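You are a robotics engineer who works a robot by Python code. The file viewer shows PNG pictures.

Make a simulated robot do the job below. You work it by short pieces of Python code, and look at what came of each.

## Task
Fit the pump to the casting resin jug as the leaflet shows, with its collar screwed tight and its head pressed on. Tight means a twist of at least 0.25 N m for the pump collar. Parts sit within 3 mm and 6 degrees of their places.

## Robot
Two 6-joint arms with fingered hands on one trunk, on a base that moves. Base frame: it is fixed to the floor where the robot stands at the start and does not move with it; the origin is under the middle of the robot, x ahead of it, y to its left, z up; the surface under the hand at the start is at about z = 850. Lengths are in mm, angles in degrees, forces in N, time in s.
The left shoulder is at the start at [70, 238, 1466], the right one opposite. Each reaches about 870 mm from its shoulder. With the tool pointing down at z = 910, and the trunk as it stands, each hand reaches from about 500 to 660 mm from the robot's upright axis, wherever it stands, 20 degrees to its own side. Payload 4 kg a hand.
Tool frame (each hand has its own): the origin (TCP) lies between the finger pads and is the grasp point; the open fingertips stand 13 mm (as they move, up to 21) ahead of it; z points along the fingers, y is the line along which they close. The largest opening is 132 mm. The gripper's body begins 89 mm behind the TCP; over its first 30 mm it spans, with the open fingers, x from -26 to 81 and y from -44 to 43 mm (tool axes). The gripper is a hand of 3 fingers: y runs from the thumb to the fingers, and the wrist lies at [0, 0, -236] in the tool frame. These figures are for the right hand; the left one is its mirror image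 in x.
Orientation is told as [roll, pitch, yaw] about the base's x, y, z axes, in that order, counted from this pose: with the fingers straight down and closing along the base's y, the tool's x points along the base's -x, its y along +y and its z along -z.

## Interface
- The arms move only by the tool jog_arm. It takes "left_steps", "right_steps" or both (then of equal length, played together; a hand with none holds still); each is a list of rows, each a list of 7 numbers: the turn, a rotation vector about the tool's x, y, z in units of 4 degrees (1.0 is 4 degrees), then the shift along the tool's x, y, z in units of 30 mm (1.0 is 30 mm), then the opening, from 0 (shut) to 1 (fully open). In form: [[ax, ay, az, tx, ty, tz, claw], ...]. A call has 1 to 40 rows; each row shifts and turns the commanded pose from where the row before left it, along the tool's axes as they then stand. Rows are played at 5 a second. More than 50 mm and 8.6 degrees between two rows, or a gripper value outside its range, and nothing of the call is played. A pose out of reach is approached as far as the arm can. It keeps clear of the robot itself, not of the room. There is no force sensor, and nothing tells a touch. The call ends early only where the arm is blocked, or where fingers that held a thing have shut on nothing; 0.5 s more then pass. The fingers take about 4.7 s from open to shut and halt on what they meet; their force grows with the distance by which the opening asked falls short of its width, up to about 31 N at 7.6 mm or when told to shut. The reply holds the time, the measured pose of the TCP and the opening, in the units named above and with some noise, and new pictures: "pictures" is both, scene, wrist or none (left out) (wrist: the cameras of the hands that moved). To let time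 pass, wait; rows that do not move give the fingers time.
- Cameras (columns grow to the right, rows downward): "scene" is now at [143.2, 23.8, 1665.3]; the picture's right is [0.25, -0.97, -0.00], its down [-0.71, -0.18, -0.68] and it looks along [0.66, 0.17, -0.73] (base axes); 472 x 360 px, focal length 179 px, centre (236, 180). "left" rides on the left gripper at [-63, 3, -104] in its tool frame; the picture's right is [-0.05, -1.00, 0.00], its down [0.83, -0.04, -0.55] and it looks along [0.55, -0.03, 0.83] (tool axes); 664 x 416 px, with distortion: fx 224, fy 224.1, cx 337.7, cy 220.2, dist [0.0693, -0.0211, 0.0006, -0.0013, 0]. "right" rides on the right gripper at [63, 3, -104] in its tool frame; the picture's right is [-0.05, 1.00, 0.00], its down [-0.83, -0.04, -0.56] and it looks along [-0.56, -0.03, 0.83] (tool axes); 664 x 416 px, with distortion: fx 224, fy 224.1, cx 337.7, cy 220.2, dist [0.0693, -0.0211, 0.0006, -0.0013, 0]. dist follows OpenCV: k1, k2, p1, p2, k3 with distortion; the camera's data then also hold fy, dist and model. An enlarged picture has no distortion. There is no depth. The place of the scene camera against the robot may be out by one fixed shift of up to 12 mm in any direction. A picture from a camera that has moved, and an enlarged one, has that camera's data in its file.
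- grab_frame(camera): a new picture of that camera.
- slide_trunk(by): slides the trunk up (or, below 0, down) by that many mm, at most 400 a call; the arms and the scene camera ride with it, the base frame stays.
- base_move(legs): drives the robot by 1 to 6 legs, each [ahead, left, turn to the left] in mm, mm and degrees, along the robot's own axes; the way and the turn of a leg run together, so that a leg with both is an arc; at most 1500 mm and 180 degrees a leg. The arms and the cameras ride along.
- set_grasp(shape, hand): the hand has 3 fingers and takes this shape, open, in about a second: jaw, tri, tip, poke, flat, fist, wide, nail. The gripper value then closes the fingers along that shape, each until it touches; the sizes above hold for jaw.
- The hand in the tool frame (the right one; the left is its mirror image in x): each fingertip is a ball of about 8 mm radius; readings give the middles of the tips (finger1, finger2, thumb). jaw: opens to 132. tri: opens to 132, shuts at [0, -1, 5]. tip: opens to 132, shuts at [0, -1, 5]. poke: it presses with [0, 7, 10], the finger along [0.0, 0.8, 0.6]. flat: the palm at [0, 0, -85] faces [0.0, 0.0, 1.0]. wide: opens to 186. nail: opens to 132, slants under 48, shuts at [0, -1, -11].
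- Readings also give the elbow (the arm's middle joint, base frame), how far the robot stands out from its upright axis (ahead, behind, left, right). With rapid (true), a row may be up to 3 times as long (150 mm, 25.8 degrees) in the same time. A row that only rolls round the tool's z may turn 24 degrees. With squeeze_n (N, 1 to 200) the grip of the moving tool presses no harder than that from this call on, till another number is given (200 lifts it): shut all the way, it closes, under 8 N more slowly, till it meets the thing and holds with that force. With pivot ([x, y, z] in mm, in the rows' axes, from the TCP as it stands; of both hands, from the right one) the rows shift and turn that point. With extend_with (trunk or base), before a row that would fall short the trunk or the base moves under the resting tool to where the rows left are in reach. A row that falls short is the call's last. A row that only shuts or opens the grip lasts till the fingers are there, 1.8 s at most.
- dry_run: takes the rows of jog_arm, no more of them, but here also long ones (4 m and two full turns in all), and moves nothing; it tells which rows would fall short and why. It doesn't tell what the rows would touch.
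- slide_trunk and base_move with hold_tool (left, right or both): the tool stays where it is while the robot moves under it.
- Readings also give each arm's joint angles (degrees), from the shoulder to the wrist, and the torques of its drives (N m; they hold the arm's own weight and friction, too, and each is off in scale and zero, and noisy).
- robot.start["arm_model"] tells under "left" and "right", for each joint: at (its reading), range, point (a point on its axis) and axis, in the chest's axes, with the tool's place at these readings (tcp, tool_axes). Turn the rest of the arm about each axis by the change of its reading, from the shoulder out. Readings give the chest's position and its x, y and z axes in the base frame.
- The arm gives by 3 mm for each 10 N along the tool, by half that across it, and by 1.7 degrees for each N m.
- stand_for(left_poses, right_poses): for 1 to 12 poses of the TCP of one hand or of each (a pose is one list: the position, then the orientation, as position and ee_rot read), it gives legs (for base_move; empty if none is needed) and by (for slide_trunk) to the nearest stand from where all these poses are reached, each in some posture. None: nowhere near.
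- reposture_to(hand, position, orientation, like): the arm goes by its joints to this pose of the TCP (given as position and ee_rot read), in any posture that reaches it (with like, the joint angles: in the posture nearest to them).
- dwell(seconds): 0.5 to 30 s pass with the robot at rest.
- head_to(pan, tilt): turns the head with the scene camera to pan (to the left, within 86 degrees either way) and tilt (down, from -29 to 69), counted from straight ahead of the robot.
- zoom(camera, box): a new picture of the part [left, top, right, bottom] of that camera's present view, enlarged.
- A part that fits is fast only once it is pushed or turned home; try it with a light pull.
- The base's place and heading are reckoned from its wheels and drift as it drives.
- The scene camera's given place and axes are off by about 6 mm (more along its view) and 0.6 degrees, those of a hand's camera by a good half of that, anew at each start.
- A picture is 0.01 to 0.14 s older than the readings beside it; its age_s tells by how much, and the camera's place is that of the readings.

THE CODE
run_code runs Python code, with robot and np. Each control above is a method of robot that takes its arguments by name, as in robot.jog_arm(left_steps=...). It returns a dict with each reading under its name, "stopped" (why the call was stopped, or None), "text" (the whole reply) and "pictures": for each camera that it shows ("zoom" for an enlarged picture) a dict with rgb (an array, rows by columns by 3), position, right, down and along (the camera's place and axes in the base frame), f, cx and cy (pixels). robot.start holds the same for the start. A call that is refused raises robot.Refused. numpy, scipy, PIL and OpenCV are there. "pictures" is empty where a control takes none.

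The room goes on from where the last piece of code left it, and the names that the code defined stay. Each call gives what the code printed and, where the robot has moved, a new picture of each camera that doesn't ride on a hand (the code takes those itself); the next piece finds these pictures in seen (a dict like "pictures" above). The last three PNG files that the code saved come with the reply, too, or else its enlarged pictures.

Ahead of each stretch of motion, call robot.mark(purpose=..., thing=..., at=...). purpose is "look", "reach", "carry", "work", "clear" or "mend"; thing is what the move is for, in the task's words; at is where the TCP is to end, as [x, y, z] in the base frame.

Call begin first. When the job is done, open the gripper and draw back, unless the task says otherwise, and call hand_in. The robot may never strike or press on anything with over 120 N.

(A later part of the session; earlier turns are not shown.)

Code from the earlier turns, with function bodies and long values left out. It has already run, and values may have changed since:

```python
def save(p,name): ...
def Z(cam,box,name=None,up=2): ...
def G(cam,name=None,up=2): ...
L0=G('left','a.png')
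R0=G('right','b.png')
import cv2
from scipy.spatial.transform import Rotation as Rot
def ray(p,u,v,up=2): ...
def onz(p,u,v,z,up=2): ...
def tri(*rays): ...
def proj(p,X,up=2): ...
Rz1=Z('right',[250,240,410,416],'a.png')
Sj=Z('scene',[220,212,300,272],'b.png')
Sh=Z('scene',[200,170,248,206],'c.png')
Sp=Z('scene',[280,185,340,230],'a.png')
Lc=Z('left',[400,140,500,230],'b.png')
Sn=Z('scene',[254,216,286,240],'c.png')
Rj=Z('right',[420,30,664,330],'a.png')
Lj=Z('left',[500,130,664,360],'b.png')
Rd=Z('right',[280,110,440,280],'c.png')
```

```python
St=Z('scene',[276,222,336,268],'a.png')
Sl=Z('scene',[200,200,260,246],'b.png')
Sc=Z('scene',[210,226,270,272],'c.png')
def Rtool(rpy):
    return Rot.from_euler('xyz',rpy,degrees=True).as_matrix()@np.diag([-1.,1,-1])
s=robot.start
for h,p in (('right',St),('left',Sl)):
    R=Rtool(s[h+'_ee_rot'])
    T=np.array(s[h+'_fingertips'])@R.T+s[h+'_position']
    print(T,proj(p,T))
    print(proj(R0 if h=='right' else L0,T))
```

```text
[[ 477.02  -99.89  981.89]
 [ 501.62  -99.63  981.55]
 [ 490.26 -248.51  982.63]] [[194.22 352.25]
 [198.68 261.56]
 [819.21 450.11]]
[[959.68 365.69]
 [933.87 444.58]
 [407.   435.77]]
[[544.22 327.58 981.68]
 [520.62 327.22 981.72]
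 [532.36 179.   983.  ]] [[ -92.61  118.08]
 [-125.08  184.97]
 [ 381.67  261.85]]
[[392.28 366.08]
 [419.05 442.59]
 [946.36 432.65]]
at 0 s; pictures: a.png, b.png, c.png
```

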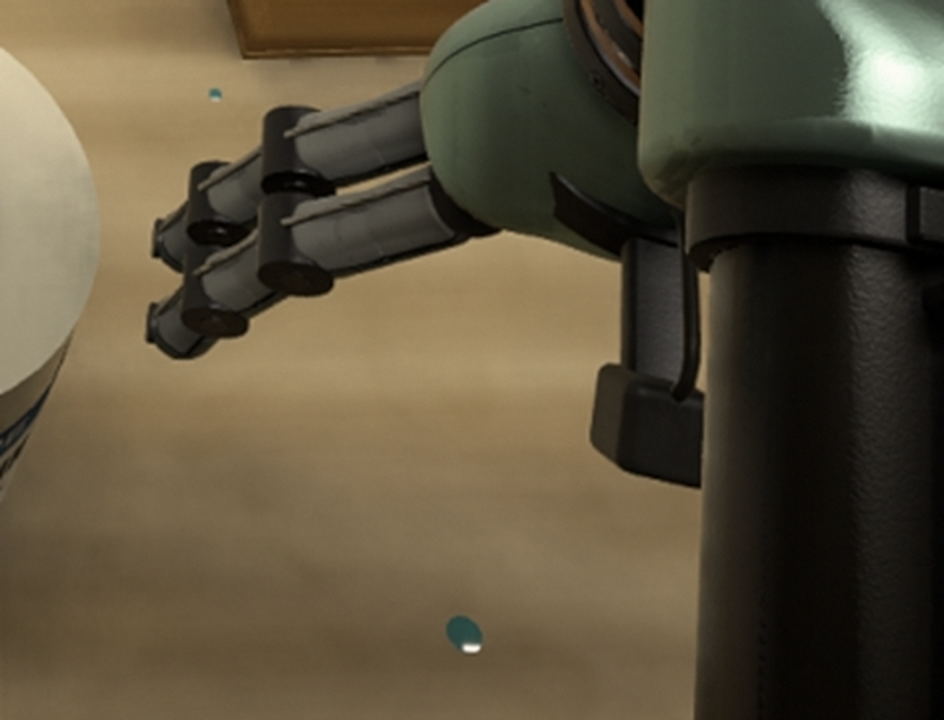

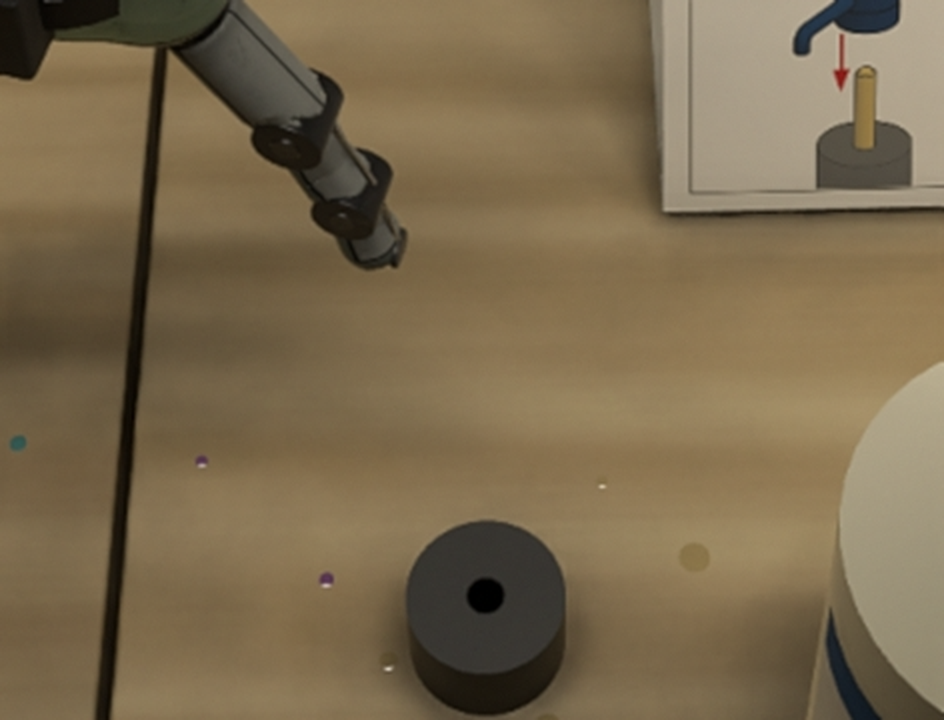

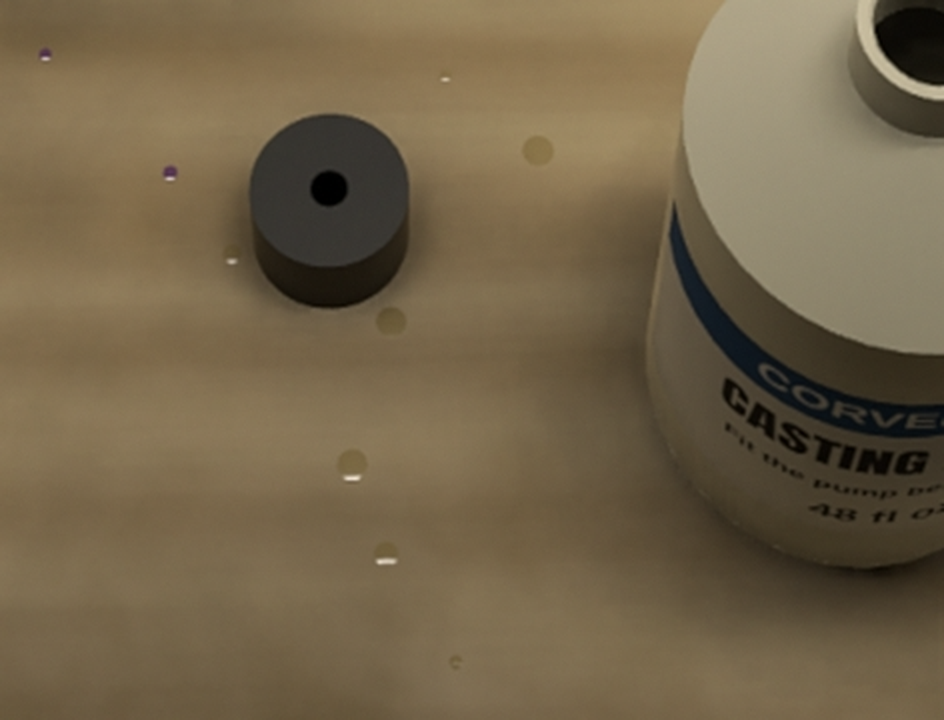

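```python
from scipy.optimize import least_squares
P={}; PRI={}; OBS=[]
def par(n,v,sig=None):
    if n not in P: P[n]=float(v)
    if sig: PRI[n]=(float(v),sig)
for c,st,sr in (('S',7,0.6),('L',3.5,0.35),('R',3.5,0.35)):
    for i in range(3):
        par(f'{c}t{i}',0,st*(1.3 if (i==2 and c=='S') else 1)*0.8); par(f'{c}r{i}',0,sr*0.8)
def corr(p,c,Q=None):
    Q=Q or P
    M=np.stack([p['right'],p['down'],p['along']],1).astype(float)
    q=dict(p); q['position']=np.array(p['position'])+M@np.array([Q[f'{c}t{i}'] for i in range(3)])
    M2=M@Rot.from_rotvec(np.radians([Q[f'{c}r{i}'] for i in range(3)])).as_matrix()
    q['right'],q['down'],q['along']=M2.T
    return q
def val(e,Q):
    if isinstance(e,str): return Q[e] if e in Q else eval(e,{},Q)
    return e
def rays(p,uv):
    uv=np.atleast_2d(np.array(uv,float))
    return np.array(p['position'],float),np.array([ray(p,u,v)[1] for u,v in uv])
def resid1(o,Q):
    kind,p,c,uv,e,sig=o
    q=corr(p,c,Q); v=np.array([val(x,Q) for x in e]); O,D=rays(q,uv)
    if kind=='pt':
        w=v-O; d=D[0]; r=w-d*(w@d)
        a=np.cross(q['down'],d);a/=np.linalg.norm(a);b=np.cross(d,a)
        return np.array([r@a,r@b])/sig
    if kind=='circ':
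        X=O+D*((v[2]-O[2])/D[:,2])[:,None]; rad=X[:,:2]-v[:2]; rn=np.linalg.norm(rad,axis=1)
        n=np.c_[rad/rn[:,None],np.zeros(len(rn))]; t=np.cross([0,0,1.],n)
        m=np.cross(t,D); m/=np.linalg.norm(m,axis=1)[:,None]
        return (rn-v[3])*np.abs((m*n).sum(1))/sig
    if kind=='sil':
        d=D[:,:2]/np.linalg.norm(D[:,:2],axis=1)[:,None]; w=v[:2]-O[:2]
        return (np.abs(d[:,0]*w[1]-d[:,1]*w[0])-v[2])/sig
def solve(show=(),verbose=False):
    names=list(P)
    def f(x):
        Q=dict(zip(names,x))
        return np.concatenate([resid1(o,Q) for o in OBS]+[[(Q[n]-m)/s for n,(m,s) in PRI.items()]])
    r=least_squares(f,[P[n] for n in names],loss='soft_l1',f_scale=2,max_nfev=40)
    P.update(dict(zip(names,r.x))); sd=np.sqrt(np.diag(np.linalg.pinv(r.jac.T@r.jac)))
    print('cost',r.cost,len(r.fun))
    print('; '.join(f'{n}={P[n]:.2f}±{s_:.2f}' for n,s_ in zip(names,sd) if not n.startswith('_')))
    for i,o in enumerate(OBS):
        e=resid1(o,P)
        if np.abs(e).max()>2 or verbose: print(i,o[0],o[2],o[4],e*o[5])
par('zt',850,5)
def dot(n,*obs,z='zt',sig=0.4):
    p,c,u,v=obs[0]; X=onz(corr(p,c),u,v,val(z,P))
    par(f'_{n}x',X[0]);par(f'_{n}y',X[1])
    for p,c,u,v in obs: OBS.append(('pt',p,c,[(u,v)],(f'_{n}x',f'_{n}y',z),sig))
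dot('d1',(Sp,'S',127,575),(Rz1,'R',905,110))
dot('d2',(Sp,'S',152,682),(Rz1,'R',877,14))
dot('d3',(St,'S',464,635),(Rd,'R',387.5,81))
dot('d4',(Sl,'S',694,557),(Lc,'L',1152,114))
dot('d5',(Sl,'S',326,580),(Lc,'L',191,353))
dot('d6',(Sl,'S',602,484),(Lj,'L',534,8))
dot('d7',(Sl,'S',202,462),(Lj,'L',86,76))
dot('d8',(Sl,'S',18,443),(L0,'L',606,316),sig=0.7)
dot('d9',(Sc,'S',352,465),(Lj,'L',411,361),sig=0.7)
dot('d10',(Sc,'S',455,661),(Lj,'L',479,457),sig=0.7)
dot('bc',(Sp,'S',179,646),(Rz1,'R',848,56),sig=0.6)
par('zb',925)
dot('b1',(Sp,'S',235,523),(Rz1,'R',882,277),z='zb')
dot('b2',(Sp,'S',483,518),(Rz1,'R',575,339),z='zb')
dot('b3',(Sp,'S',196,384),(Rz1,'R',927,400),z='zb')
dot('b4',(Sp,'S',433,379),(Rz1,'R',647,451),z='zb')
OBS.append(('pt',Sp,'S',[(179,646)],('_b1x','_b1y','zt'),0.7))
OBS.append(('pt',Rz1,'R',[(848,56)],('_b1x','_b1y','zt'),0.7))
# collar
par('cx',492);par('cy',138);par('ch',30);par('cr',22);par('chr',5)
OBS.append(('circ',Sl,'S',[(486,520),(406,597),(566,597),(486,674),(430,542),(542,542)],('cx','cy','zt+ch','cr'),0.5))
OBS.append(('pt',Sl,'S',[(485.5,595.5)],('cx','cy','zt+ch'),0.3))
OBS.append(('circ',Sc,'S',[(330,307),(280,288),(385,283)],('cx','cy','zt','cr'),0.6))
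OBS.append(('circ',Lc,'L',[(745,334),(898,440),(479,560),(635,692),(560,411),(720,675)],('cx','cy','zt+ch','cr'),0.4))
OBS.append(('circ',Lc,'L',[(636,530),(737,514),(697,479),(675,565)],('cx','cy','zt+ch','chr'),0.3))
OBS.append(('circ',Lc,'L',[(640,237),(402,440),(480,297)],('cx','cy','zt','cr'),0.4))
# jug
par('jx',480);par('jy',-15);par('jR',57);par('jzs',1010);par('jzt',1060);par('jro',19);par('jri',15);par('jzn',1040)
OBS.append(('circ',Sn,'S',[(314,337),(620,365),(484,493),(448,213),(370,443),(580,460)],('jx','jy','jzt','jro'),0.4))
OBS.append(('circ',Sn,'S',[(345,342),(587,368),(452,246),(480,464)],('jx','jy','jzt-1','jri'),0.4))
OBS.append(('circ',Sn,'S',[(465,562),(350,513),(560,527)],('jx','jy','jzn','jro'),0.5))
OBS.append(('circ',Sj,'S',[(396,255),(733,295),(545,121),(590,438),(450,376),(690,397),(440,161)],('jx','jy','jzs','jR'),0.6))
OBS.append(('circ',Sj,'S',[(530,598),(440,567),(600,579)],('jx','jy','zt+0.5','jR'),0.8))
OBS.append(('sil',Sj,'S',[(383,330),(371,400),(698,420),(665,497)],('jx','jy','jR'),0.8))
OBS.append(('circ',Rj,'R',[(610,310),(627,237),(700,133),(790,81)],('jx','jy','zt+0.5','jR'),0.8))
OBS.append(('circ',Rj,'R',[(935,520),(990,434),(1100,320),(1200,241),(1320,166)],('jx','jy','jzs','jR'),0.6))
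OBS.append(('sil',Rj,'R',[(900,66),(1100,53),(1300,39),(660,409)],('jx','jy','jR'),0.6))
OBS.append(('circ',Lj,'L',[(681,275),(720,187),(800,119),(900,68),(975,54)],('jx','jy','zt+0.5','jR'),0.8))
OBS.append(('sil',Lj,'L',[(1100,81),(1300,140),(800,430),(1100,682)],('jx','jy','jR'),0.6))
OBS.append(('circ',Lj,'L',[(1320,570),(1240,626),(1172,720)],('jx','jy','jzs','jR'),0.6))
# fingertips
Rr=Rtool(s['right_ee_rot']);T=np.array(s['right_fingertips'])@Rr.T+s['right_position']
OBS.append(('pt',St,'S',[(183,331)],tuple(T[0]),1.5));OBS.append(('pt',St,'S',[(188,243)],tuple(T[1]),1.5))
Rl=Rtool(s['left_ee_rot']);T=np.array(s['left_fingertips'])@Rl.T+s['left_position']
OBS.append(('pt',Sl,'S',[(370,240)],tuple(T[2]),1.5))
# head
par('hx',778);par('hy',280);par('hh',25);par('hr',16)
OBS.append(('circ',Sh,'S',[(361,353),(469,353),(415,311),(415,394)],('hx','hy','zt+hh-2','hr'),0.6))
OBS.append(('circ',Sh,'S',[(419,440),(380,427),(458,426)],('hx','hy','zt','hr'),0.6))
OBS.append(('pt',Rj,'R',[(1163,799)],('hx','hy','zt+hh'),1.2))
# pump
par('px',670);par('py',-160);par('pz',1050);par('pr',14);par('pri',11);par('pzf',1040);par('prf',19);par('ptr',4);par('prb',14)
dot('ph',(Sp,'S',314,450),(Rz1,'R',785,364),z='zb')
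OBS.append(('circ',Sp,'S',[(387,175),(500,186),(436,136),(451,224)],('px','py','pz','pr'),0.4))
OBS.append(('circ',Sp,'S',[(402,177),(486,185),(438,150),(450,212)],('px','py','pz','pri'),0.5))
OBS.append(('circ',Sp,'S',[(360,195),(503,215),(441,259),(385,238)],('px','py','pzf','prf'),0.5))
OBS.append(('sil',Rz1,'R',[(729,700),(883,700),(730,820),(894,820)],('px','py','prb'),0.4))
OBS.append(('sil',Sp,'S',[(326,300),(355,236),(432,320),(460,275)],('px','py','prb'),0.6))
OBS.append(('sil',Rz1,'R',[(778,590),(817,590),(769,380),(804,380)],('px','py','ptr'),0.6))
OBS.append(('sil',Sp,'S',[(302,445),(329,455),(340,360),(368,368)],('px','py','ptr'),0.6))
solve()
print(P['_phx'],P['_phy'])
```

```text
cost 33.746791610361626 206
St0=-1.52±2.01; Sr0=0.09±0.15; St1=6.79±2.35; Sr1=0.40±0.15; St2=1.50±3.54; Sr2=0.04±0.15; Lt0=-2.35±1.74; Lr0=-0.24±0.20; Lt1=4.12±2.59; Lr1=-0.05±0.21; Lt2=-2.79±1.52; Lr2=-0.01±0.18; Rt0=2.75±1.40; Rr0=-0.15±0.15; Rt1=0.45±1.11; Rr1=-0.16±0.16; Rt2=6.39±2.47; Rr2=-0.30±0.17; zt=851.02±2.88; zb=925.01±2.65; cx=487.15±1.55; cy=133.98±1.11; ch=29.58±0.44; cr=23.24±0.19; chr=5.61±0.17; jx=484.23±1.50; jy=-19.76±0.87; jR=55.78±0.35; jzs=999.91±2.37; jzt=1054.71±2.38; jro=19.14±0.21; jri=15.08±0.23; jzn=1036.06±2.54; hx=772.35±2.85; hy=271.61±1.99; hh=23.21±0.94; hr=15.95±0.35; px=671.04±2.49; py=-159.86±1.40; pz=1057.68±2.55; pr=15.03±0.26; pri=10.94±0.31; pzf=1046.66±2.62; prf=18.95±0.37; ptr=4.02±0.23; prb=14.37±0.20
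670.2706224095159 -159.84801710281565
at 0 s; pictures: none, as the robot has not moved
```

```python
AM=robot.start['arm_model']
def fk(h,q,full=False):
    m=AM[h]; R=np.eye(3); t=np.zeros(3); pts=[]
    for i in range(7):
        a=np.array(m['axis'][i]); p=np.array(m['point'][i])
        pts.append(R@p+t)
        if i==2: continue
        Ri=Rot.from_rotvec(a/np.linalg.norm(a)*np.radians(q[i]-m['at'][i])).as_matrix()
        t=t+R@(p-Ri@p); R=R@Ri
    X=R@np.array(m['tcp'])+t; M=R@np.array(m['tool_axes']).T
    return (X,M,pts) if full else (X,M)
IDX=[0,1,3,4,5,6]
def ik(h,X,M,q0=None,wide=0):
    m=AM[h]; q0=np.array(m['at'] if q0 is None else q0,float); rg=np.array(m['range'],float)[IDX]
    def f(x):
        q=np.zeros(7);q[IDX]=x; X1,M1=fk(h,q)
        return np.r_[X1-X,Rot.from_matrix(M1@M.T).as_rotvec()*200]
    lo=rg[:,0]-wide;hi=rg[:,1]+wide; lo[2]=rg[2,0]
    r=least_squares(f,np.clip(q0[IDX],lo+.01,hi-.01),bounds=(lo,hi),max_nfev=60)
    q=np.zeros(7);q[IDX]=r.x
    return q,np.linalg.norm(r.fun)
def Rz(a): return Rot.from_euler('z',a,degrees=True).as_matrix()
def ikw(h,X,M,base,q0=None,wide=0):
    # base=(x,y,heading,chest z)
    B=Rz(base[2]); return ik(h,B.T@(np.array(X,float)-[base[0],base[1],base[3]]),B.T@M,q0,wide)
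for z in (870,1060,1140,1275):
  for y in (-238,-100,-50):
    out=[]
    for x in (500,550,600,630,660,680,700):
        best=None
        for cz in (1494,1466,1400,1300):
            q,e=ikw('right',[x,y,z],Rtool([0,0,0]),(0,0,0,cz),wide=30)
            if e<1: best=(cz,int(q[1]),int(q[3]),int(q[5]));break
        out.append(f'{x}:{best}')
    print(z,y,' '.join(out))
S0=robot.start['pictures']['scene']
print('edge',onz(corr(S0,'S'),240,283,851,1),onz(corr(S0,'S'),400,279,851,1),onz(corr(L0,'L'),735,585,851))
c=corr(Rz1,'R')
print('blk bottom',onz(c,373,171,851),onz(c,848,56,851))
for z in (880,885,888,890): print(z,onz(c,342,263,z),onz(c,474,297,z))
for z in (955,960,965,970): print(z,onz(c,412,597,z))
Sb=Z('scene',[150,250,330,360],'a.png')
Sr=Z('scene',[320,150,472,290],'b.png')
```

```text
870 -238 500:(1494, 0, 59, -78) 550:(1494, 0, 38, -70) 600:(1400, 0, 45, -84) 630:(1400, 0, 21, -73) 660:(1300, 0, 34, -89) 680:None 700:None
870 -100 500:(1494, -14, 51, -74) 550:(1494, -12, 22, -63) 600:(1400, -13, 34, -79) 630:(1300, -14, 44, -93) 660:(1300, -12, 10, -77) 680:None 700:None
870 -50 500:(1494, -19, 44, -71) 550:(1466, -17, 27, -68) 600:(1400, -17, 17, -71) 630:(1300, -18, 34, -88) 660:None 680:None 700:None
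1060 -238 500:(1494, 0, 94, -112) 550:(1494, 0, 80, -108) 600:(1494, 0, 64, -102) 630:(1494, 0, 52, -96) 660:(1494, 0, 33, -88) 680:(1466, 0, 19, -84) 700:(1300, 0, 25, -102)
1060 -100 500:(1494, -22, 88, -108) 550:(1494, -18, 75, -104) 600:(1494, -15, 57, -98) 630:(1494, -13, 43, -92) 660:(1466, -12, 26, -87) 680:(1400, -12, 17, -89) 700:None
1060 -50 500:(1494, -29, 84, -104) 550:(1494, -24, 69, -101) 600:(1494, -20, 51, -95) 630:(1494, -18, 33, -88) 660:(1400, -17, 28, -94) 680:None 700:None
1140 -238 500:(1494, 0, 101, -125) 550:(1494, 0, 88, -120) 600:(1494, 0, 73, -114) 630:(1494, 0, 62, -109) 660:(1494, 0, 48, -102) 680:(1494, 0, 34, -96) 700:(1466, 0, 10, -87)
1140 -100 500:(1494, -25, 95, -119) 550:(1494, -20, 82, -116) 600:(1494, -17, 66, -110) 630:(1494, -15, 54, -105) 660:(1494, -13, 37, -98) 680:(1494, -12, 10, -84) 700:None
1140 -50 500:(1494, -33, 91, -115) 550:(1494, -26, 77, -113) 600:(1494, -22, 61, -107) 630:(1494, -19, 47, -102) 660:(1494, -17, 25, -91) 680:None 700:None
1275 -238 500:None 550:(1494, 0, 92, -138) 600:(1494, 0, 77, -130) 630:(1494, 0, 66, -125) 660:(1494, 0, 53, -118) 680:(1494, 0, 42, -113) 700:(1494, 0, 25, -104)
1275 -100 500:(1494, -27, 99, -137) 550:(1494, -22, 86, -133) 600:(1494, -17, 71, -127) 630:(1494, -15, 60, -121) 660:(1494, -14, 45, -114) 680:(1494, -13, 30, -106) 700:None
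1275 -50 500:(1494, -35, 95, -133) 550:(1494, -28, 82, -130) 600:(1494, -23, 65, -124) 630:(1494, -20, 53, -118) 660:(1494, -18, 36, -109) 680:None 700:None
edge [326.15  51.84 851.  ] [ 502.96 -579.25  851.  ] [289.43 195.87 851.  ]
blk bottom [ 678.39 -281.32  851.  ] [ 638.01 -137.6   851.  ]
880 [ 684.65 -284.23  880.  ] [ 701.51 -248.81  880.  ]
885 [ 678.41 -281.37  885.  ] [ 694.85 -246.82  885.  ]
888 [ 674.66 -279.66  888.  ] [ 690.86 -245.62  888.  ]
890 [ 672.16 -278.51  890.  ] [ 688.2  -244.83  890.  ]
955 [ 716.83 -253.26  955.  ]
960 [ 705.74 -249.95  960.  ]
965 [ 694.65 -246.63  965.  ]
970 [ 683.57 -243.32  970.  ]
at 0 s; pictures: a.png, b.png
```

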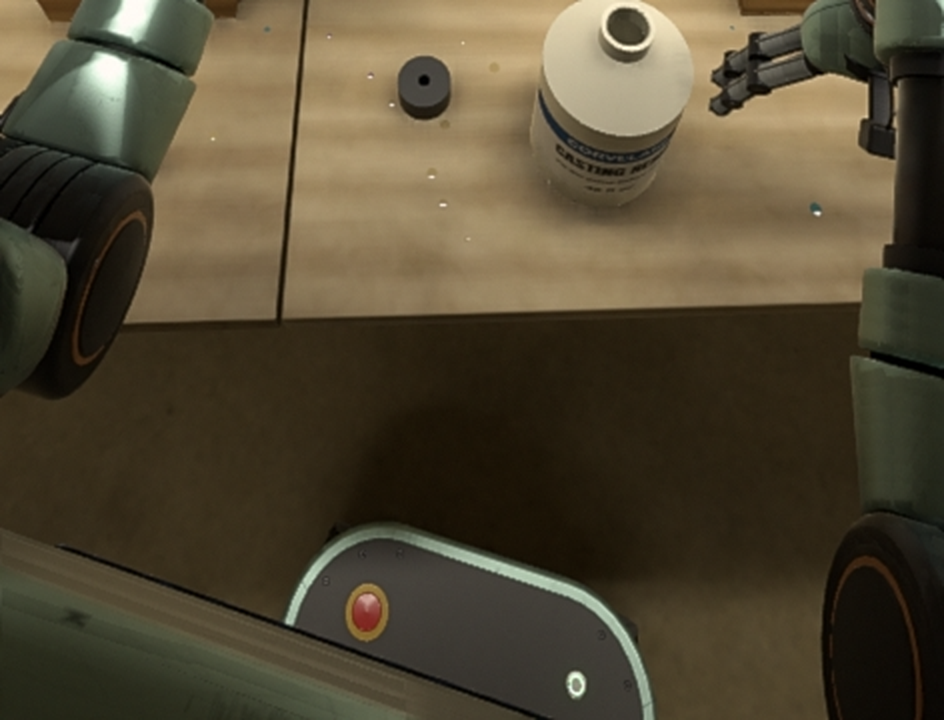

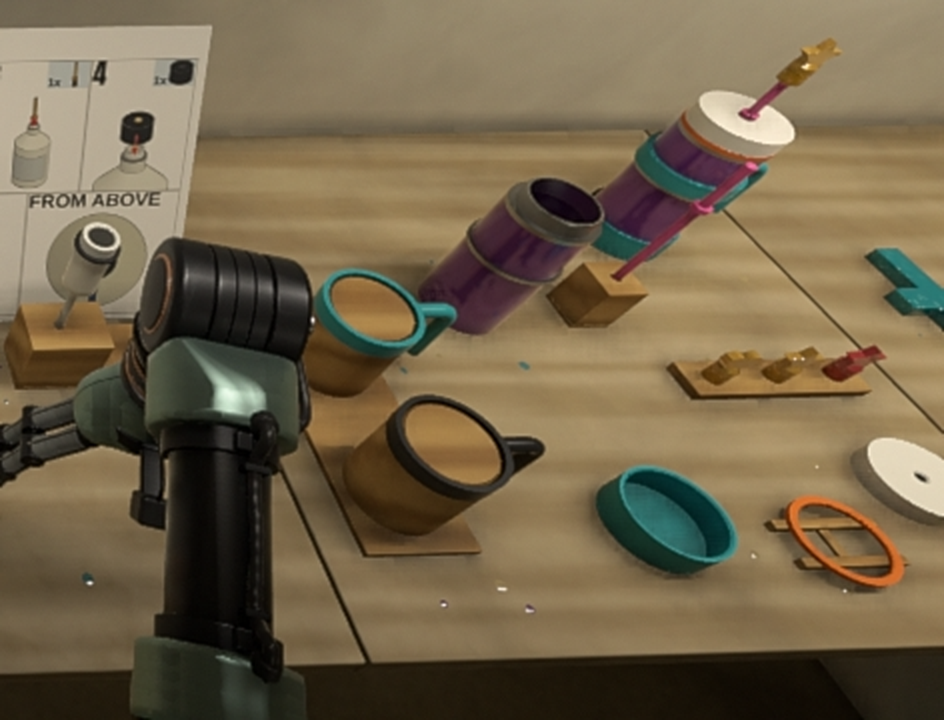

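```python
from scipy.interpolate import PchipInterpolator
ST=dict(robot.start)
def upd(r):
    for k,v in r.items():
        if k not in('pictures',): ST[k]=v
    return r
def pose(h): return np.array(ST[h+'_position'],float),Rtool(ST[h+'_ee_rot'])
GR={'left':1.0,'right':1.0}
def show(h=None):
    for hh in ([h] if h else ['left','right']):
        print(hh,ST[hh+'_position'],ST[hh+'_ee_rot'],'gap',ST[hh+'_finger_gap'],'tips',ST[hh+'_fingertips'],'\n   q',ST[hh+'_joint angles'],'tau',ST[hh+'_joint torques'])
    print('t',ST['time_s'],'stopped',ST['stopped'],'base',ST['robot x, y, heading'],'chest',ST['chest position'])
def path(h,wps,v=25,w=6.5,n=None,start=None,g=None,gspan=(0,1)):
    """wps: list of (pos,R or None); smooth path with eased ends; g: final opening in mm"""
    X0,M0=start or pose(h)
    Xs=[X0];rv=[np.zeros(3)];M=M0
    for X,Mi in wps:
        M=M if Mi is None else Mi
        Xs.append(np.array(X,float)); rv.append(Rot.from_matrix(M@M0.T).as_rotvec())
    Xs=np.array(Xs);rv=np.array(rv)
    d=np.maximum(np.maximum(np.linalg.norm(np.diff(Xs,axis=0),axis=1)/v,np.degrees(np.linalg.norm(np.diff(rv,axis=0),axis=1))/w),1e-3)
    S=np.r_[0,np.cumsum(d)]; F=PchipInterpolator(S,np.c_[Xs,rv])
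    n=n or int(np.ceil(S[-1]))+(2 if S[-1]>2 else 1)
    wt=np.minimum(np.minimum(np.arange(1,n+1),np.arange(n,0,-1))/3,1); u=np.cumsum(wt)/wt.sum()
    g0=GR[h]; g1=g0 if g is None else g/132
    rows=[];Xp,Mp=X0,M0
    for i,ui in enumerate(u):
        y=F(min(ui,1)*S[-1]); X=y[:3]; M=Rot.from_rotvec(y[3:]).as_matrix()@M0
        k=np.clip(((i+1)/n-gspan[0])/(gspan[1]-gspan[0]),0,1)
        rows.append([*(np.degrees(Rot.from_matrix(Mp.T@M).as_rotvec())/4),*(Mp.T@(X-Xp)/30),float(np.clip(g0+(g1-g0)*k,0,1))]); Xp,Mp=X,M
    return [[float(x) for x in r] for r in rows]
def play(h,rows,quiet=False,**kw):
    for i in range(0,len(rows),40):
        r=upd(robot.jog_arm(**{h+'_steps':rows[i:i+40]},**kw)); GR[h]=rows[i:i+40][-1][6]
        if r['stopped']: print(r['text']);break
    if not quiet: show(h)
    return r
def dry(h,rows,**kw):
    r=robot.dry_run(**{h+'_steps':rows[:40]},**kw); print(len(rows),r['text']); return r
D0=Rtool([0,0,0])
rows=path('right',[([555,-170,1050],D0),([615,-165,1092],None),([668,-161,1100],None)],g=62)
r=dry('right',rows); print(r.keys())
r=dry('right',path('right',[([555,-170,1050],D0),([615,-165,1092],None),([670,-161,1100],None),([671,-161,1060],None),([671,-161,1285],None)],g=62))
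c=corr(S0,'S')
print('leaflet bottom',onz(c,242.3,214,851,1),onz(corr(Sp,'S'),545,432,851), onz(corr(Rz1,'R'),902,240,851))
for z in (1050,1080,1100): print(onz(c,242,157,z,1),onz(c,329,155.5,z,1))
```

```text
11 every row is in reach
right fingertips at the last pose, as now bent (base frame): [[653.0, -87.0, 1096.0], [677.0, -87.0, 1096.0], [665.0, -236.0, 1097.0]]
dict_keys(['stopped', 'text', 'every row is in reach', 'right fingertips at the last pose, as now bent (base frame)', 'pictures'])
22 right hand would fall short: row 21, 22 (row 21: joint 5 at its end (1 is at the shoulder); short by 29.0 mm and 0.0 degrees; the last pose is in reach with the trunk moved by -150.0 mm; with extend_with the robot looks for a place from which the rows are in reach)
right fingertips at the last pose, as now bent (base frame): [[655.0, -87.0, 1281.0], [679.0, -87.0, 1282.0], [668.0, -236.0, 1282.0]]
leaflet bottom [642.95 115.16 851.  ] [ 750.77 -254.19  851.  ] [ 717.   -118.42  851.  ]
[ 860.91  173.02 1050.  ] [ 991.02 -276.19 1050.  ]
[ 825.39  165.7  1080.  ] [ 949.09 -261.4  1080.  ]
[ 801.7   160.82 1100.  ] [ 921.14 -251.54 1100.  ]
at 0 s; pictures: scene
```

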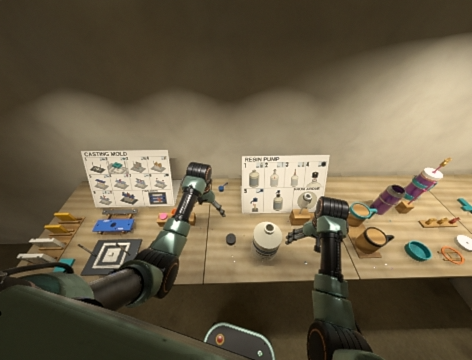

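```python
robot.mark(purpose='reach',thing='pump body',at=[671,-160,1095])
r=play('right',path('right',[([555,-171,1052],D0),([615,-165,1092],None),([671,-160,1098],None)],g=60,gspan=(0,0.9)))
R1=G('right','a.png')
Rp=Z('right',[250,130,420,300],'b.png')
Sp2=Z('scene',[275,175,345,228],'c.png')
print({k:v for k,v in Rp.items() if k!='rgb'})
```

```text
right [667.4, -160.2, 1098.1] [-0.1, 0.1, -0.1] gap 59.9 tips [[11.7, 38.7, 5.4], [-12.1, 38.1, 5.7], [0.0, -38.8, 3.6]] 
   q [55.9, -7.8, 0.0, 43.8, -4.5, -99.7, -84.3] tau [20.54, -1.18, -0.08, 8.37, 0.0, -0.04, -0.01]
t 3.4 stopped None base [3.4, -1.3, -0.1] chest [5.2, 0.6, 1466.4]
{'position': array([ 604.6, -156.5, 1202.2]), 'right': array([ 0.05,  1.  , -0.  ]), 'down': array([ 0.83, -0.04,  0.55]), 'along': array([ 0.55, -0.03, -0.83]), 'f': 552.0, 'cx': 338.1, 'cy': 220.0, 'age_s': 0.091}
at 3 s; pictures: scene, a.png, b.png, c.png
```

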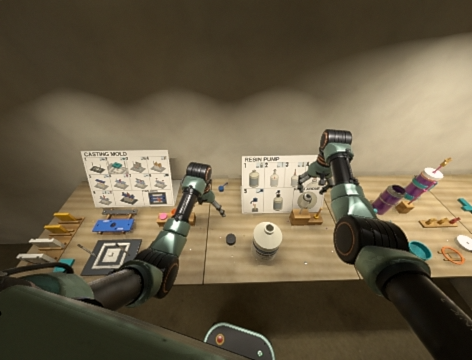

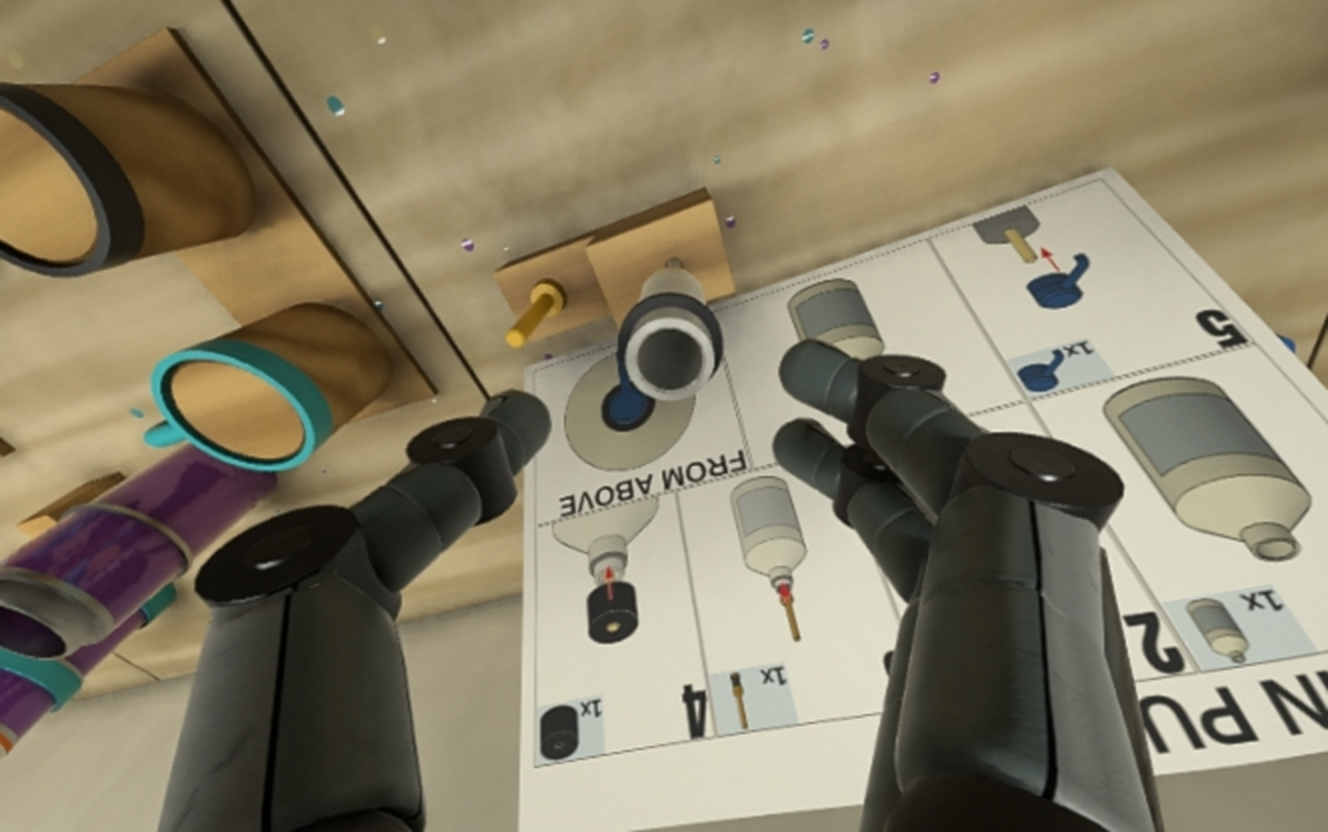

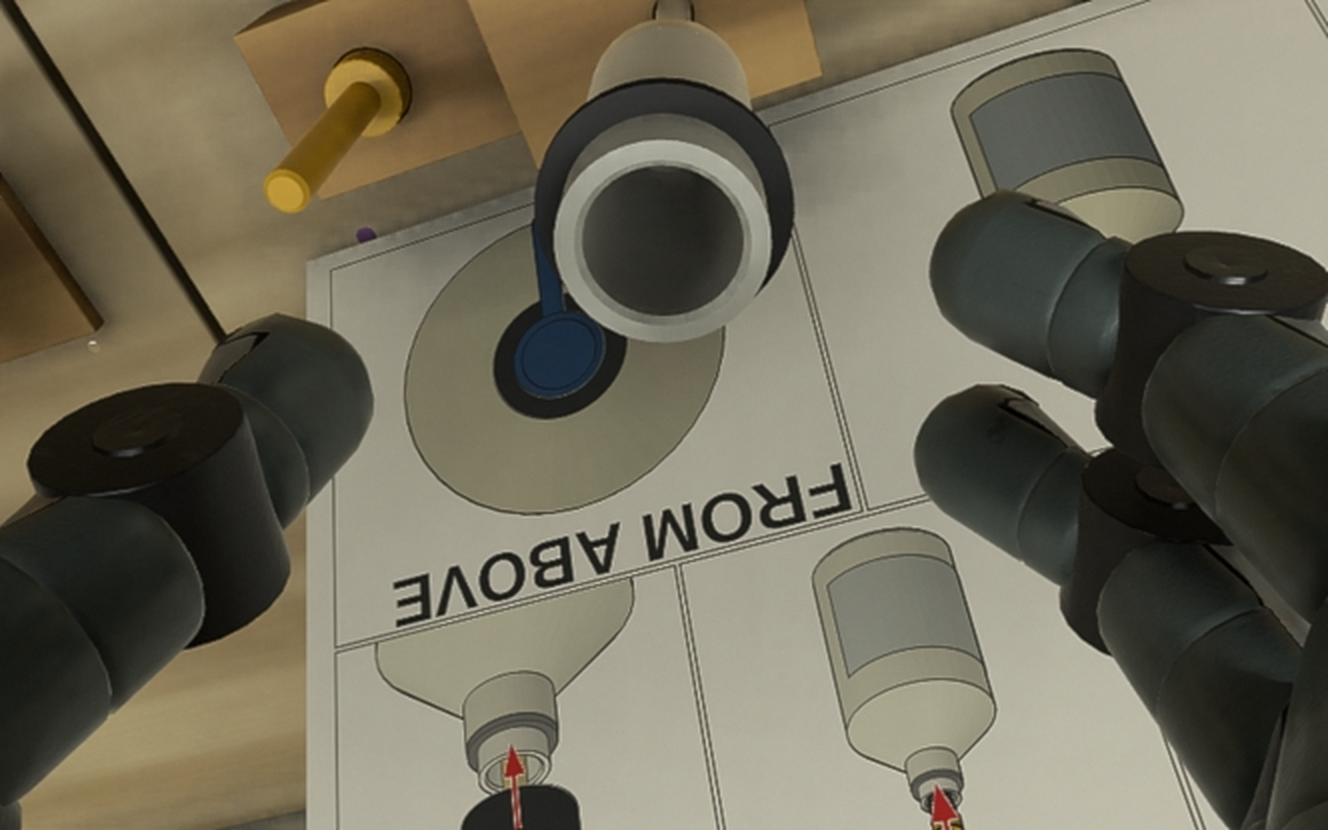

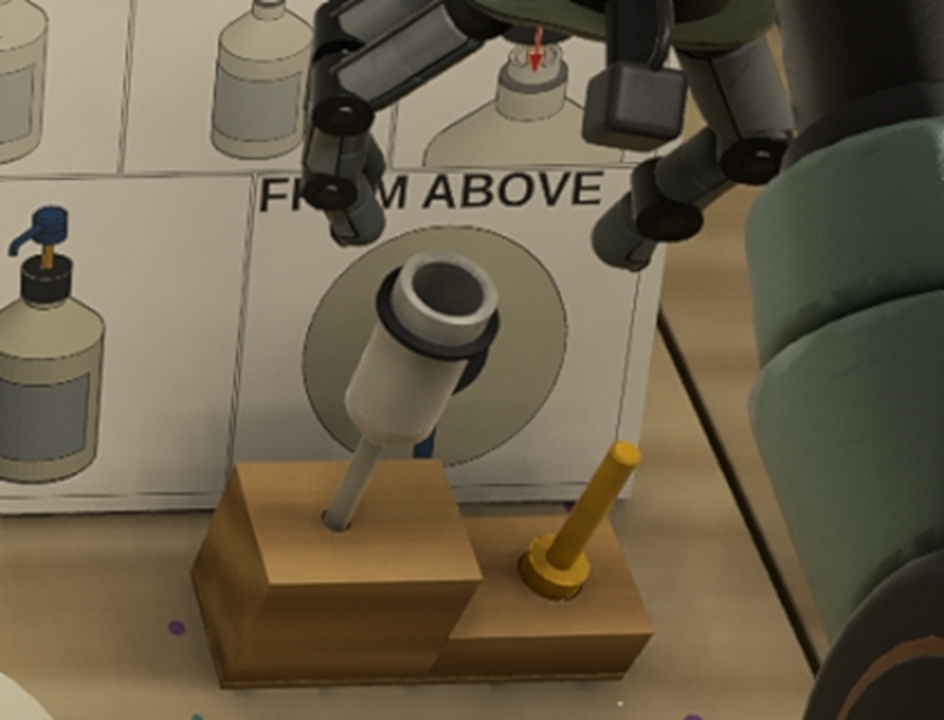

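```python
for i in range(3):
    r=robot.grab_frame(camera='right'); print(r.keys() if i==0 else '',r.get('right_position'),r['pictures']['right']['position'],r['pictures']['right']['along'].tolist())
_r1=resid1
def resid1(o,Q):
    kind,p,c,uv,e,sig=o
    if kind=='sph':
        q=corr(p,c,Q); v=np.array([val(x,Q) for x in e]); O,D=rays(q,uv)
        return (np.linalg.norm(np.cross(v[:3]-O,D),axis=1)-v[3])/sig
    return _r1(o,Q)
CAM={'right':(np.array([63,3,-104.]),np.array([[-0.05,1,0],[-0.83,-0.04,-0.56],[-0.56,-0.03,0.83]]).T)}
X,M=pose('right')
print(M.T@(Rp['position']-X), (M.T@np.stack([Rp['right'],Rp['down'],Rp['along']],1)).T.tolist())
Rq=Z('right',[220,10,430,190],'a.png')
Rf=Z('right',[370,160,450,245],'b.png')
Rt=Z('right',[220,180,300,245],'c.png')
```

```text
dict_keys(['stopped', 'text', 'taken', 'pictures']) None [ 604.6 -156.5 1202.2] [0.5539, -0.0302, -0.8321]
 None [ 604.6 -156.5 1202.2] [0.5539, -0.0302, -0.8321]
 None [ 604.6 -156.5 1202.2] [0.5539, -0.0302, -0.8321]
[  62.99    3.41 -104.  ] [[-0.05125852709683954, 0.9986908750114781, -0.0009325066600260455], [-0.8300052569598806, -0.043120514050586554, -0.5561750665815358], [-0.5554033092954589, -0.027782574007048057, 0.8311816604119677]]
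at 3 s; pictures: a.png, b.png, c.png
```

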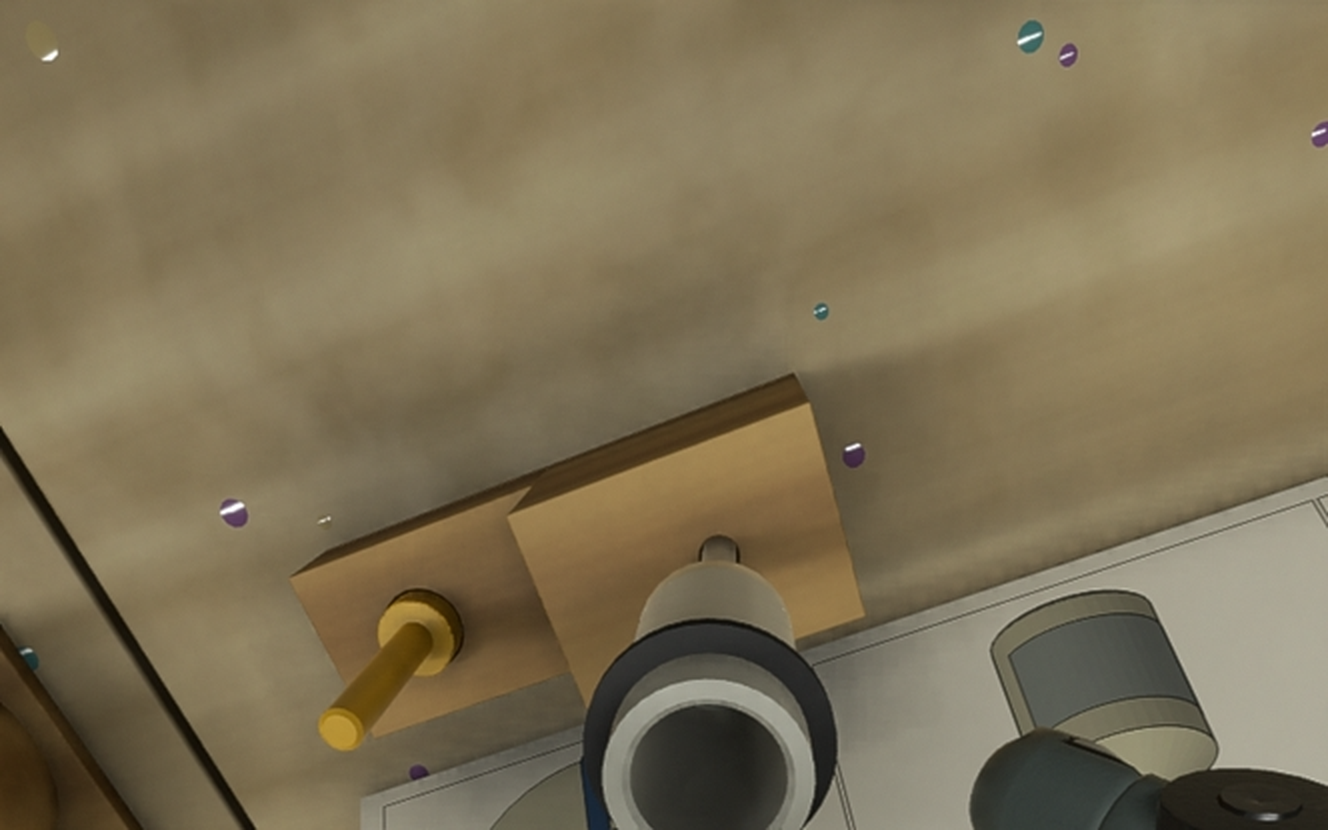

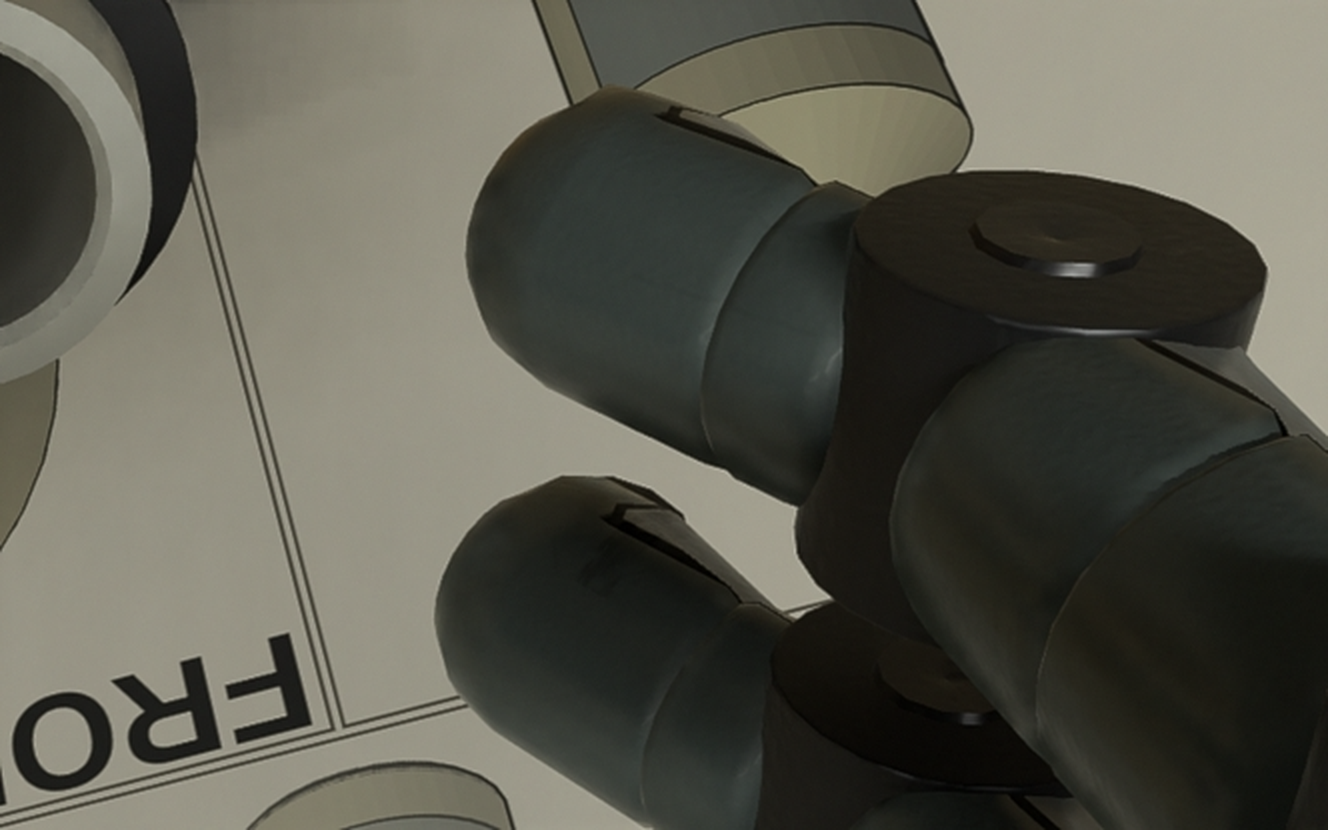

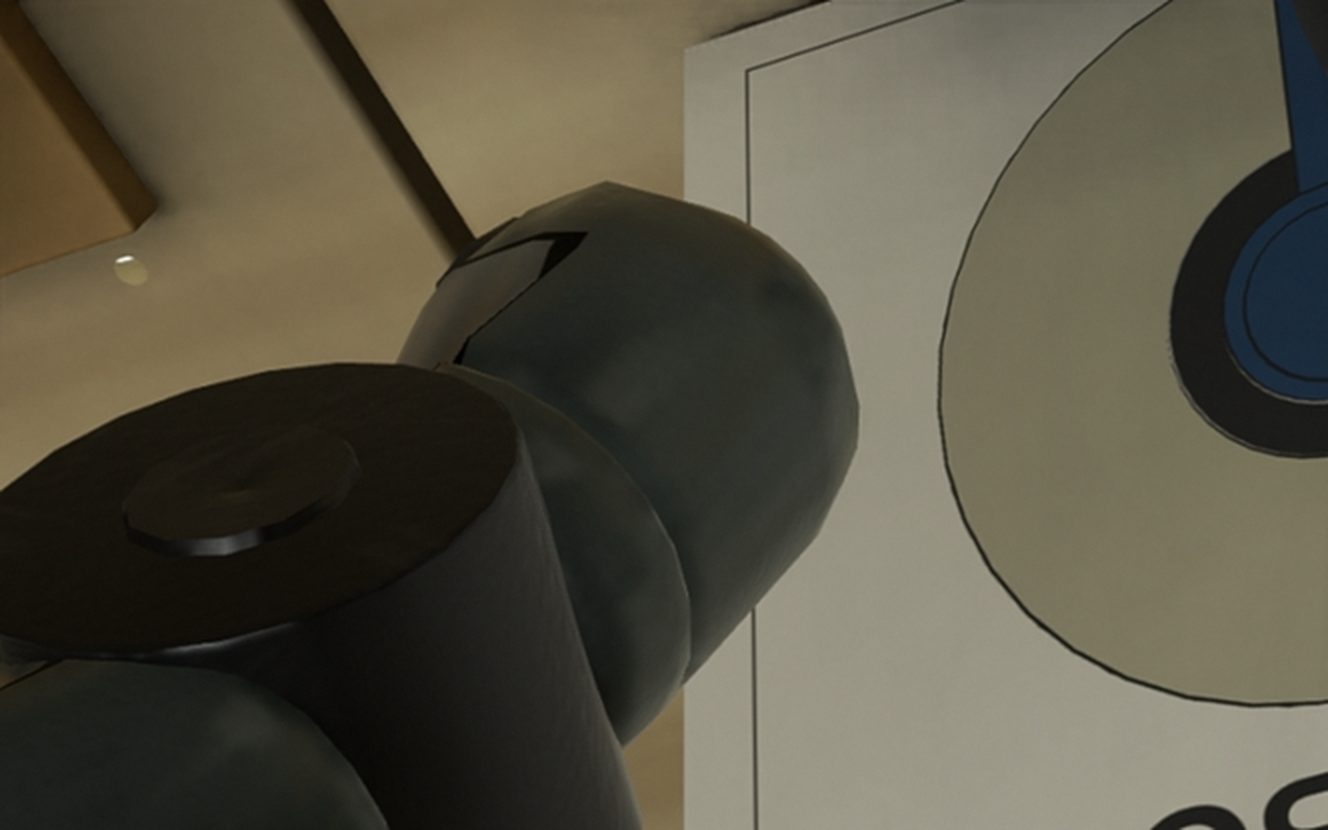

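```python
def add(n,p,c,u,v,z='zt',sig=0.4): OBS.append(('pt',p,c,[(u,v)],(f'_{n}x',f'_{n}y',z),sig))
add('d1',Rq,'R',853.5,454.5);add('d2',Rq,'R',821,311);add('bc',Rq,'R',794,373,sig=.6)
add('b1',Rq,'R',809,402,'zb');add('b2',Rq,'R',509,515,'zb');add('b3',Rq,'R',864,615,'zb')
dot('d11',(Rd,'R',952.5,466),(Rq,'R',1030,36));dot('d12',(Rd,'R',989.5,478.5),(Rq,'R',1068,55));dot('d13',(Rz1,'R',280.5,145),(Rq,'R',234,512.5))
par('zl',885)
dot('l1',(Rz1,'R',342,263),(Rq,'R',291,577),(Sp2,'S',653,633),z='zl')
OBS.append(('circ',Rp,'R',[(553,240),(773,240),(663,140),(662,342)],('px','py','pz','pr'),0.2))
OBS.append(('circ',Rp,'R',[(581,240),(744,240),(663,165),(662,316)],('px','py','pz-1','pri'),0.25))
OBS.append(('circ',Rp,'R',[(534,212),(794,205),(665,83)],('px','py','pzf','prf'),0.25))
OBS.append(('circ',Rp,'R',[(665,113)],('px','py','pzf','pr'),0.25))
par('sx',694);par('sy',-247);par('sz',965);par('sr',4.5);par('spz',897);par('spr',10);par('sx0',694);par('sy0',-247)
OBS.append(('pt',Rp,'R',[(286,191)],('sx','sy','sz'),0.4));OBS.append(('pt',Rz1,'R',[(412,598)],('sx','sy','sz'),0.4));OBS.append(('pt',Sp2,'S',[(626,455)],('sx','sy','sz'),0.5))
OBS.append(('sil',Rz1,'R',[(395,572),(437,578)],('sx','sy','sr'),0.3))
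OBS.append(('sil',Rz1,'R',[(450,335),(484,340)],('sx0','sy0','sr'),0.3))
OBS.append(('circ',Rp,'R',[(324,88),(404,100),(358,54),(370,137)],('sx0','sy0','spz','spr'),0.4))
OBS.append(('circ',Rz1,'R',[(431,326),(508,329),(470,304)],('sx0','sy0','spz','spr'),0.4))
X,M=pose('right'); T=np.array([[12,38.4,5.3],[-12,38.4,5.3],[0,-39,4.]])@M.T+X
par('tr',8.3,0.5)
OBS.append(('sph',Rf,'R',[(466,255),(495,162),(545,119),(490,335),(545,386)],(*T[0],'tr'),0.4))
OBS.append(('sph',Rf,'R',[(435,615),(460,537),(505,500),(455,690)],(*T[1],'tr'),0.4))
OBS.append(('sph',Rt,'R',[(859,415),(825,297),(750,225),(815,538)],(*T[2],'tr+0.7'),0.4))
OBS.append(('pt',Sp2,'S',[(357,220)],tuple(T[0]),1.));OBS.append(('pt',Sp2,'S',[(621,239)],tuple(T[2]),1.))
solve()
def fkw(h):
    Xc,Mc=fk(h,ST[h+'_joint angles']); A=np.array(ST['chest axes']).T
    return A@Xc+ST['chest position']
print(fkw('right'),ST['chest axes'],ST['left_position'],fkw('left'))
```

```text
cost 49.86672372785383 283
St0=-1.82±1.50; Sr0=-0.08±0.13; St1=7.03±1.90; Sr1=0.36±0.10; St2=1.06±1.54; Sr2=0.09±0.08; Lt0=-2.56±1.17; Lr0=-0.25±0.20; Lt1=6.58±1.62; Lr1=-0.15±0.21; Lt2=-1.35±1.02; Lr2=0.01±0.14; Rt0=3.79±0.27; Rr0=0.05±0.09; Rt1=-1.74±0.30; Rr1=-0.29±0.09; Rt2=4.55±1.26; Rr2=-0.38±0.04; zt=850.54±1.17; zb=924.94±1.15; cx=483.92±0.81; cy=134.29±0.58; ch=29.81±0.38; cr=23.23±0.14; chr=5.62±0.17; jx=480.91±0.73; jy=-19.28±0.39; jR=55.68±0.18; jzs=1000.11±1.16; jzt=1055.37±1.37; jro=19.08±0.19; jri=15.03±0.22; jzn=1036.68±1.59; hx=768.56±1.28; hy=271.64±0.89; hh=22.83±0.91; hr=15.97±0.34; px=666.70±0.67; py=-158.97±0.19; pz=1058.20±1.21; pr=14.82±0.13; pri=11.05±0.13; pzf=1047.09±1.26; prf=18.75±0.17; ptr=4.01±0.23; prb=14.31±0.17; zl=884.64±1.35; sx=689.99±0.89; sy=-245.41±0.36; sz=965.09±1.27; sr=4.75±0.15; spz=895.77±1.30; spr=10.89±0.18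; sx0=689.92±0.85; sy0=-245.14±0.40; tr=8.16±0.25
50 pt S (np.float64(477.02075125475136), np.float64(-99.88607356961518), np.float64(981.8931995030756)) [ 0.45 -3.09]
51 pt S (np.float64(501.6206744920384), np.float64(-99.62953217814115), np.float64(981.5497417414135)) [ 0.25 -3.66]
86 pt S ('sx', 'sy', 'sz') [ 0.14 -1.03]
[ 666.06 -160.45 1101.75] [[1.0, 0.0, -0.0033], [0.0, 1.0, -0.0003], [0.0033, 0.0003, 1.0]] [532.7, 253.6, 986.5] [530.57 253.65 987.89]
at 3 s; pictures: none, as the robot has not moved
```

```python
for i in (50,51,52): OBS[i]=OBS[i][:5]+(4.0,)
robot.mark(purpose='reach',thing='pump body',at=[666.7,-160.7,1059.6])
rows=path('right',[([666.7,-160.7,1059.6],D0)],n=5,g=44)
rows+=[[0,0,0,0,0,0,0.0]]
r=play('right',rows,squeeze_n=15)
Rp2=Z('right',[270,150,410,290],'a.png')
Sp3=Z('scene',[280,180,336,222],'b.png')
```

```text
right [666.2, -160.1, 1060.7] [0.3, -0.1, -0.1] gap 21.2 tips [[12.1, 19.6, 5.3], [-11.7, 20.2, 5.1], [0.3, -17.8, 4.2]] 
   q [54.8, -7.4, 0.0, 39.0, -4.0, -93.6, -84.2] tau [19.89, 0.06, -0.03, 8.66, -0.17, -0.05, 0.0]
t 6.5 stopped None base [3.4, -1.3, -0.1] chest [5.1, 0.8, 1466.4]
at 6 s; pictures: scene, a.png, b.png
```

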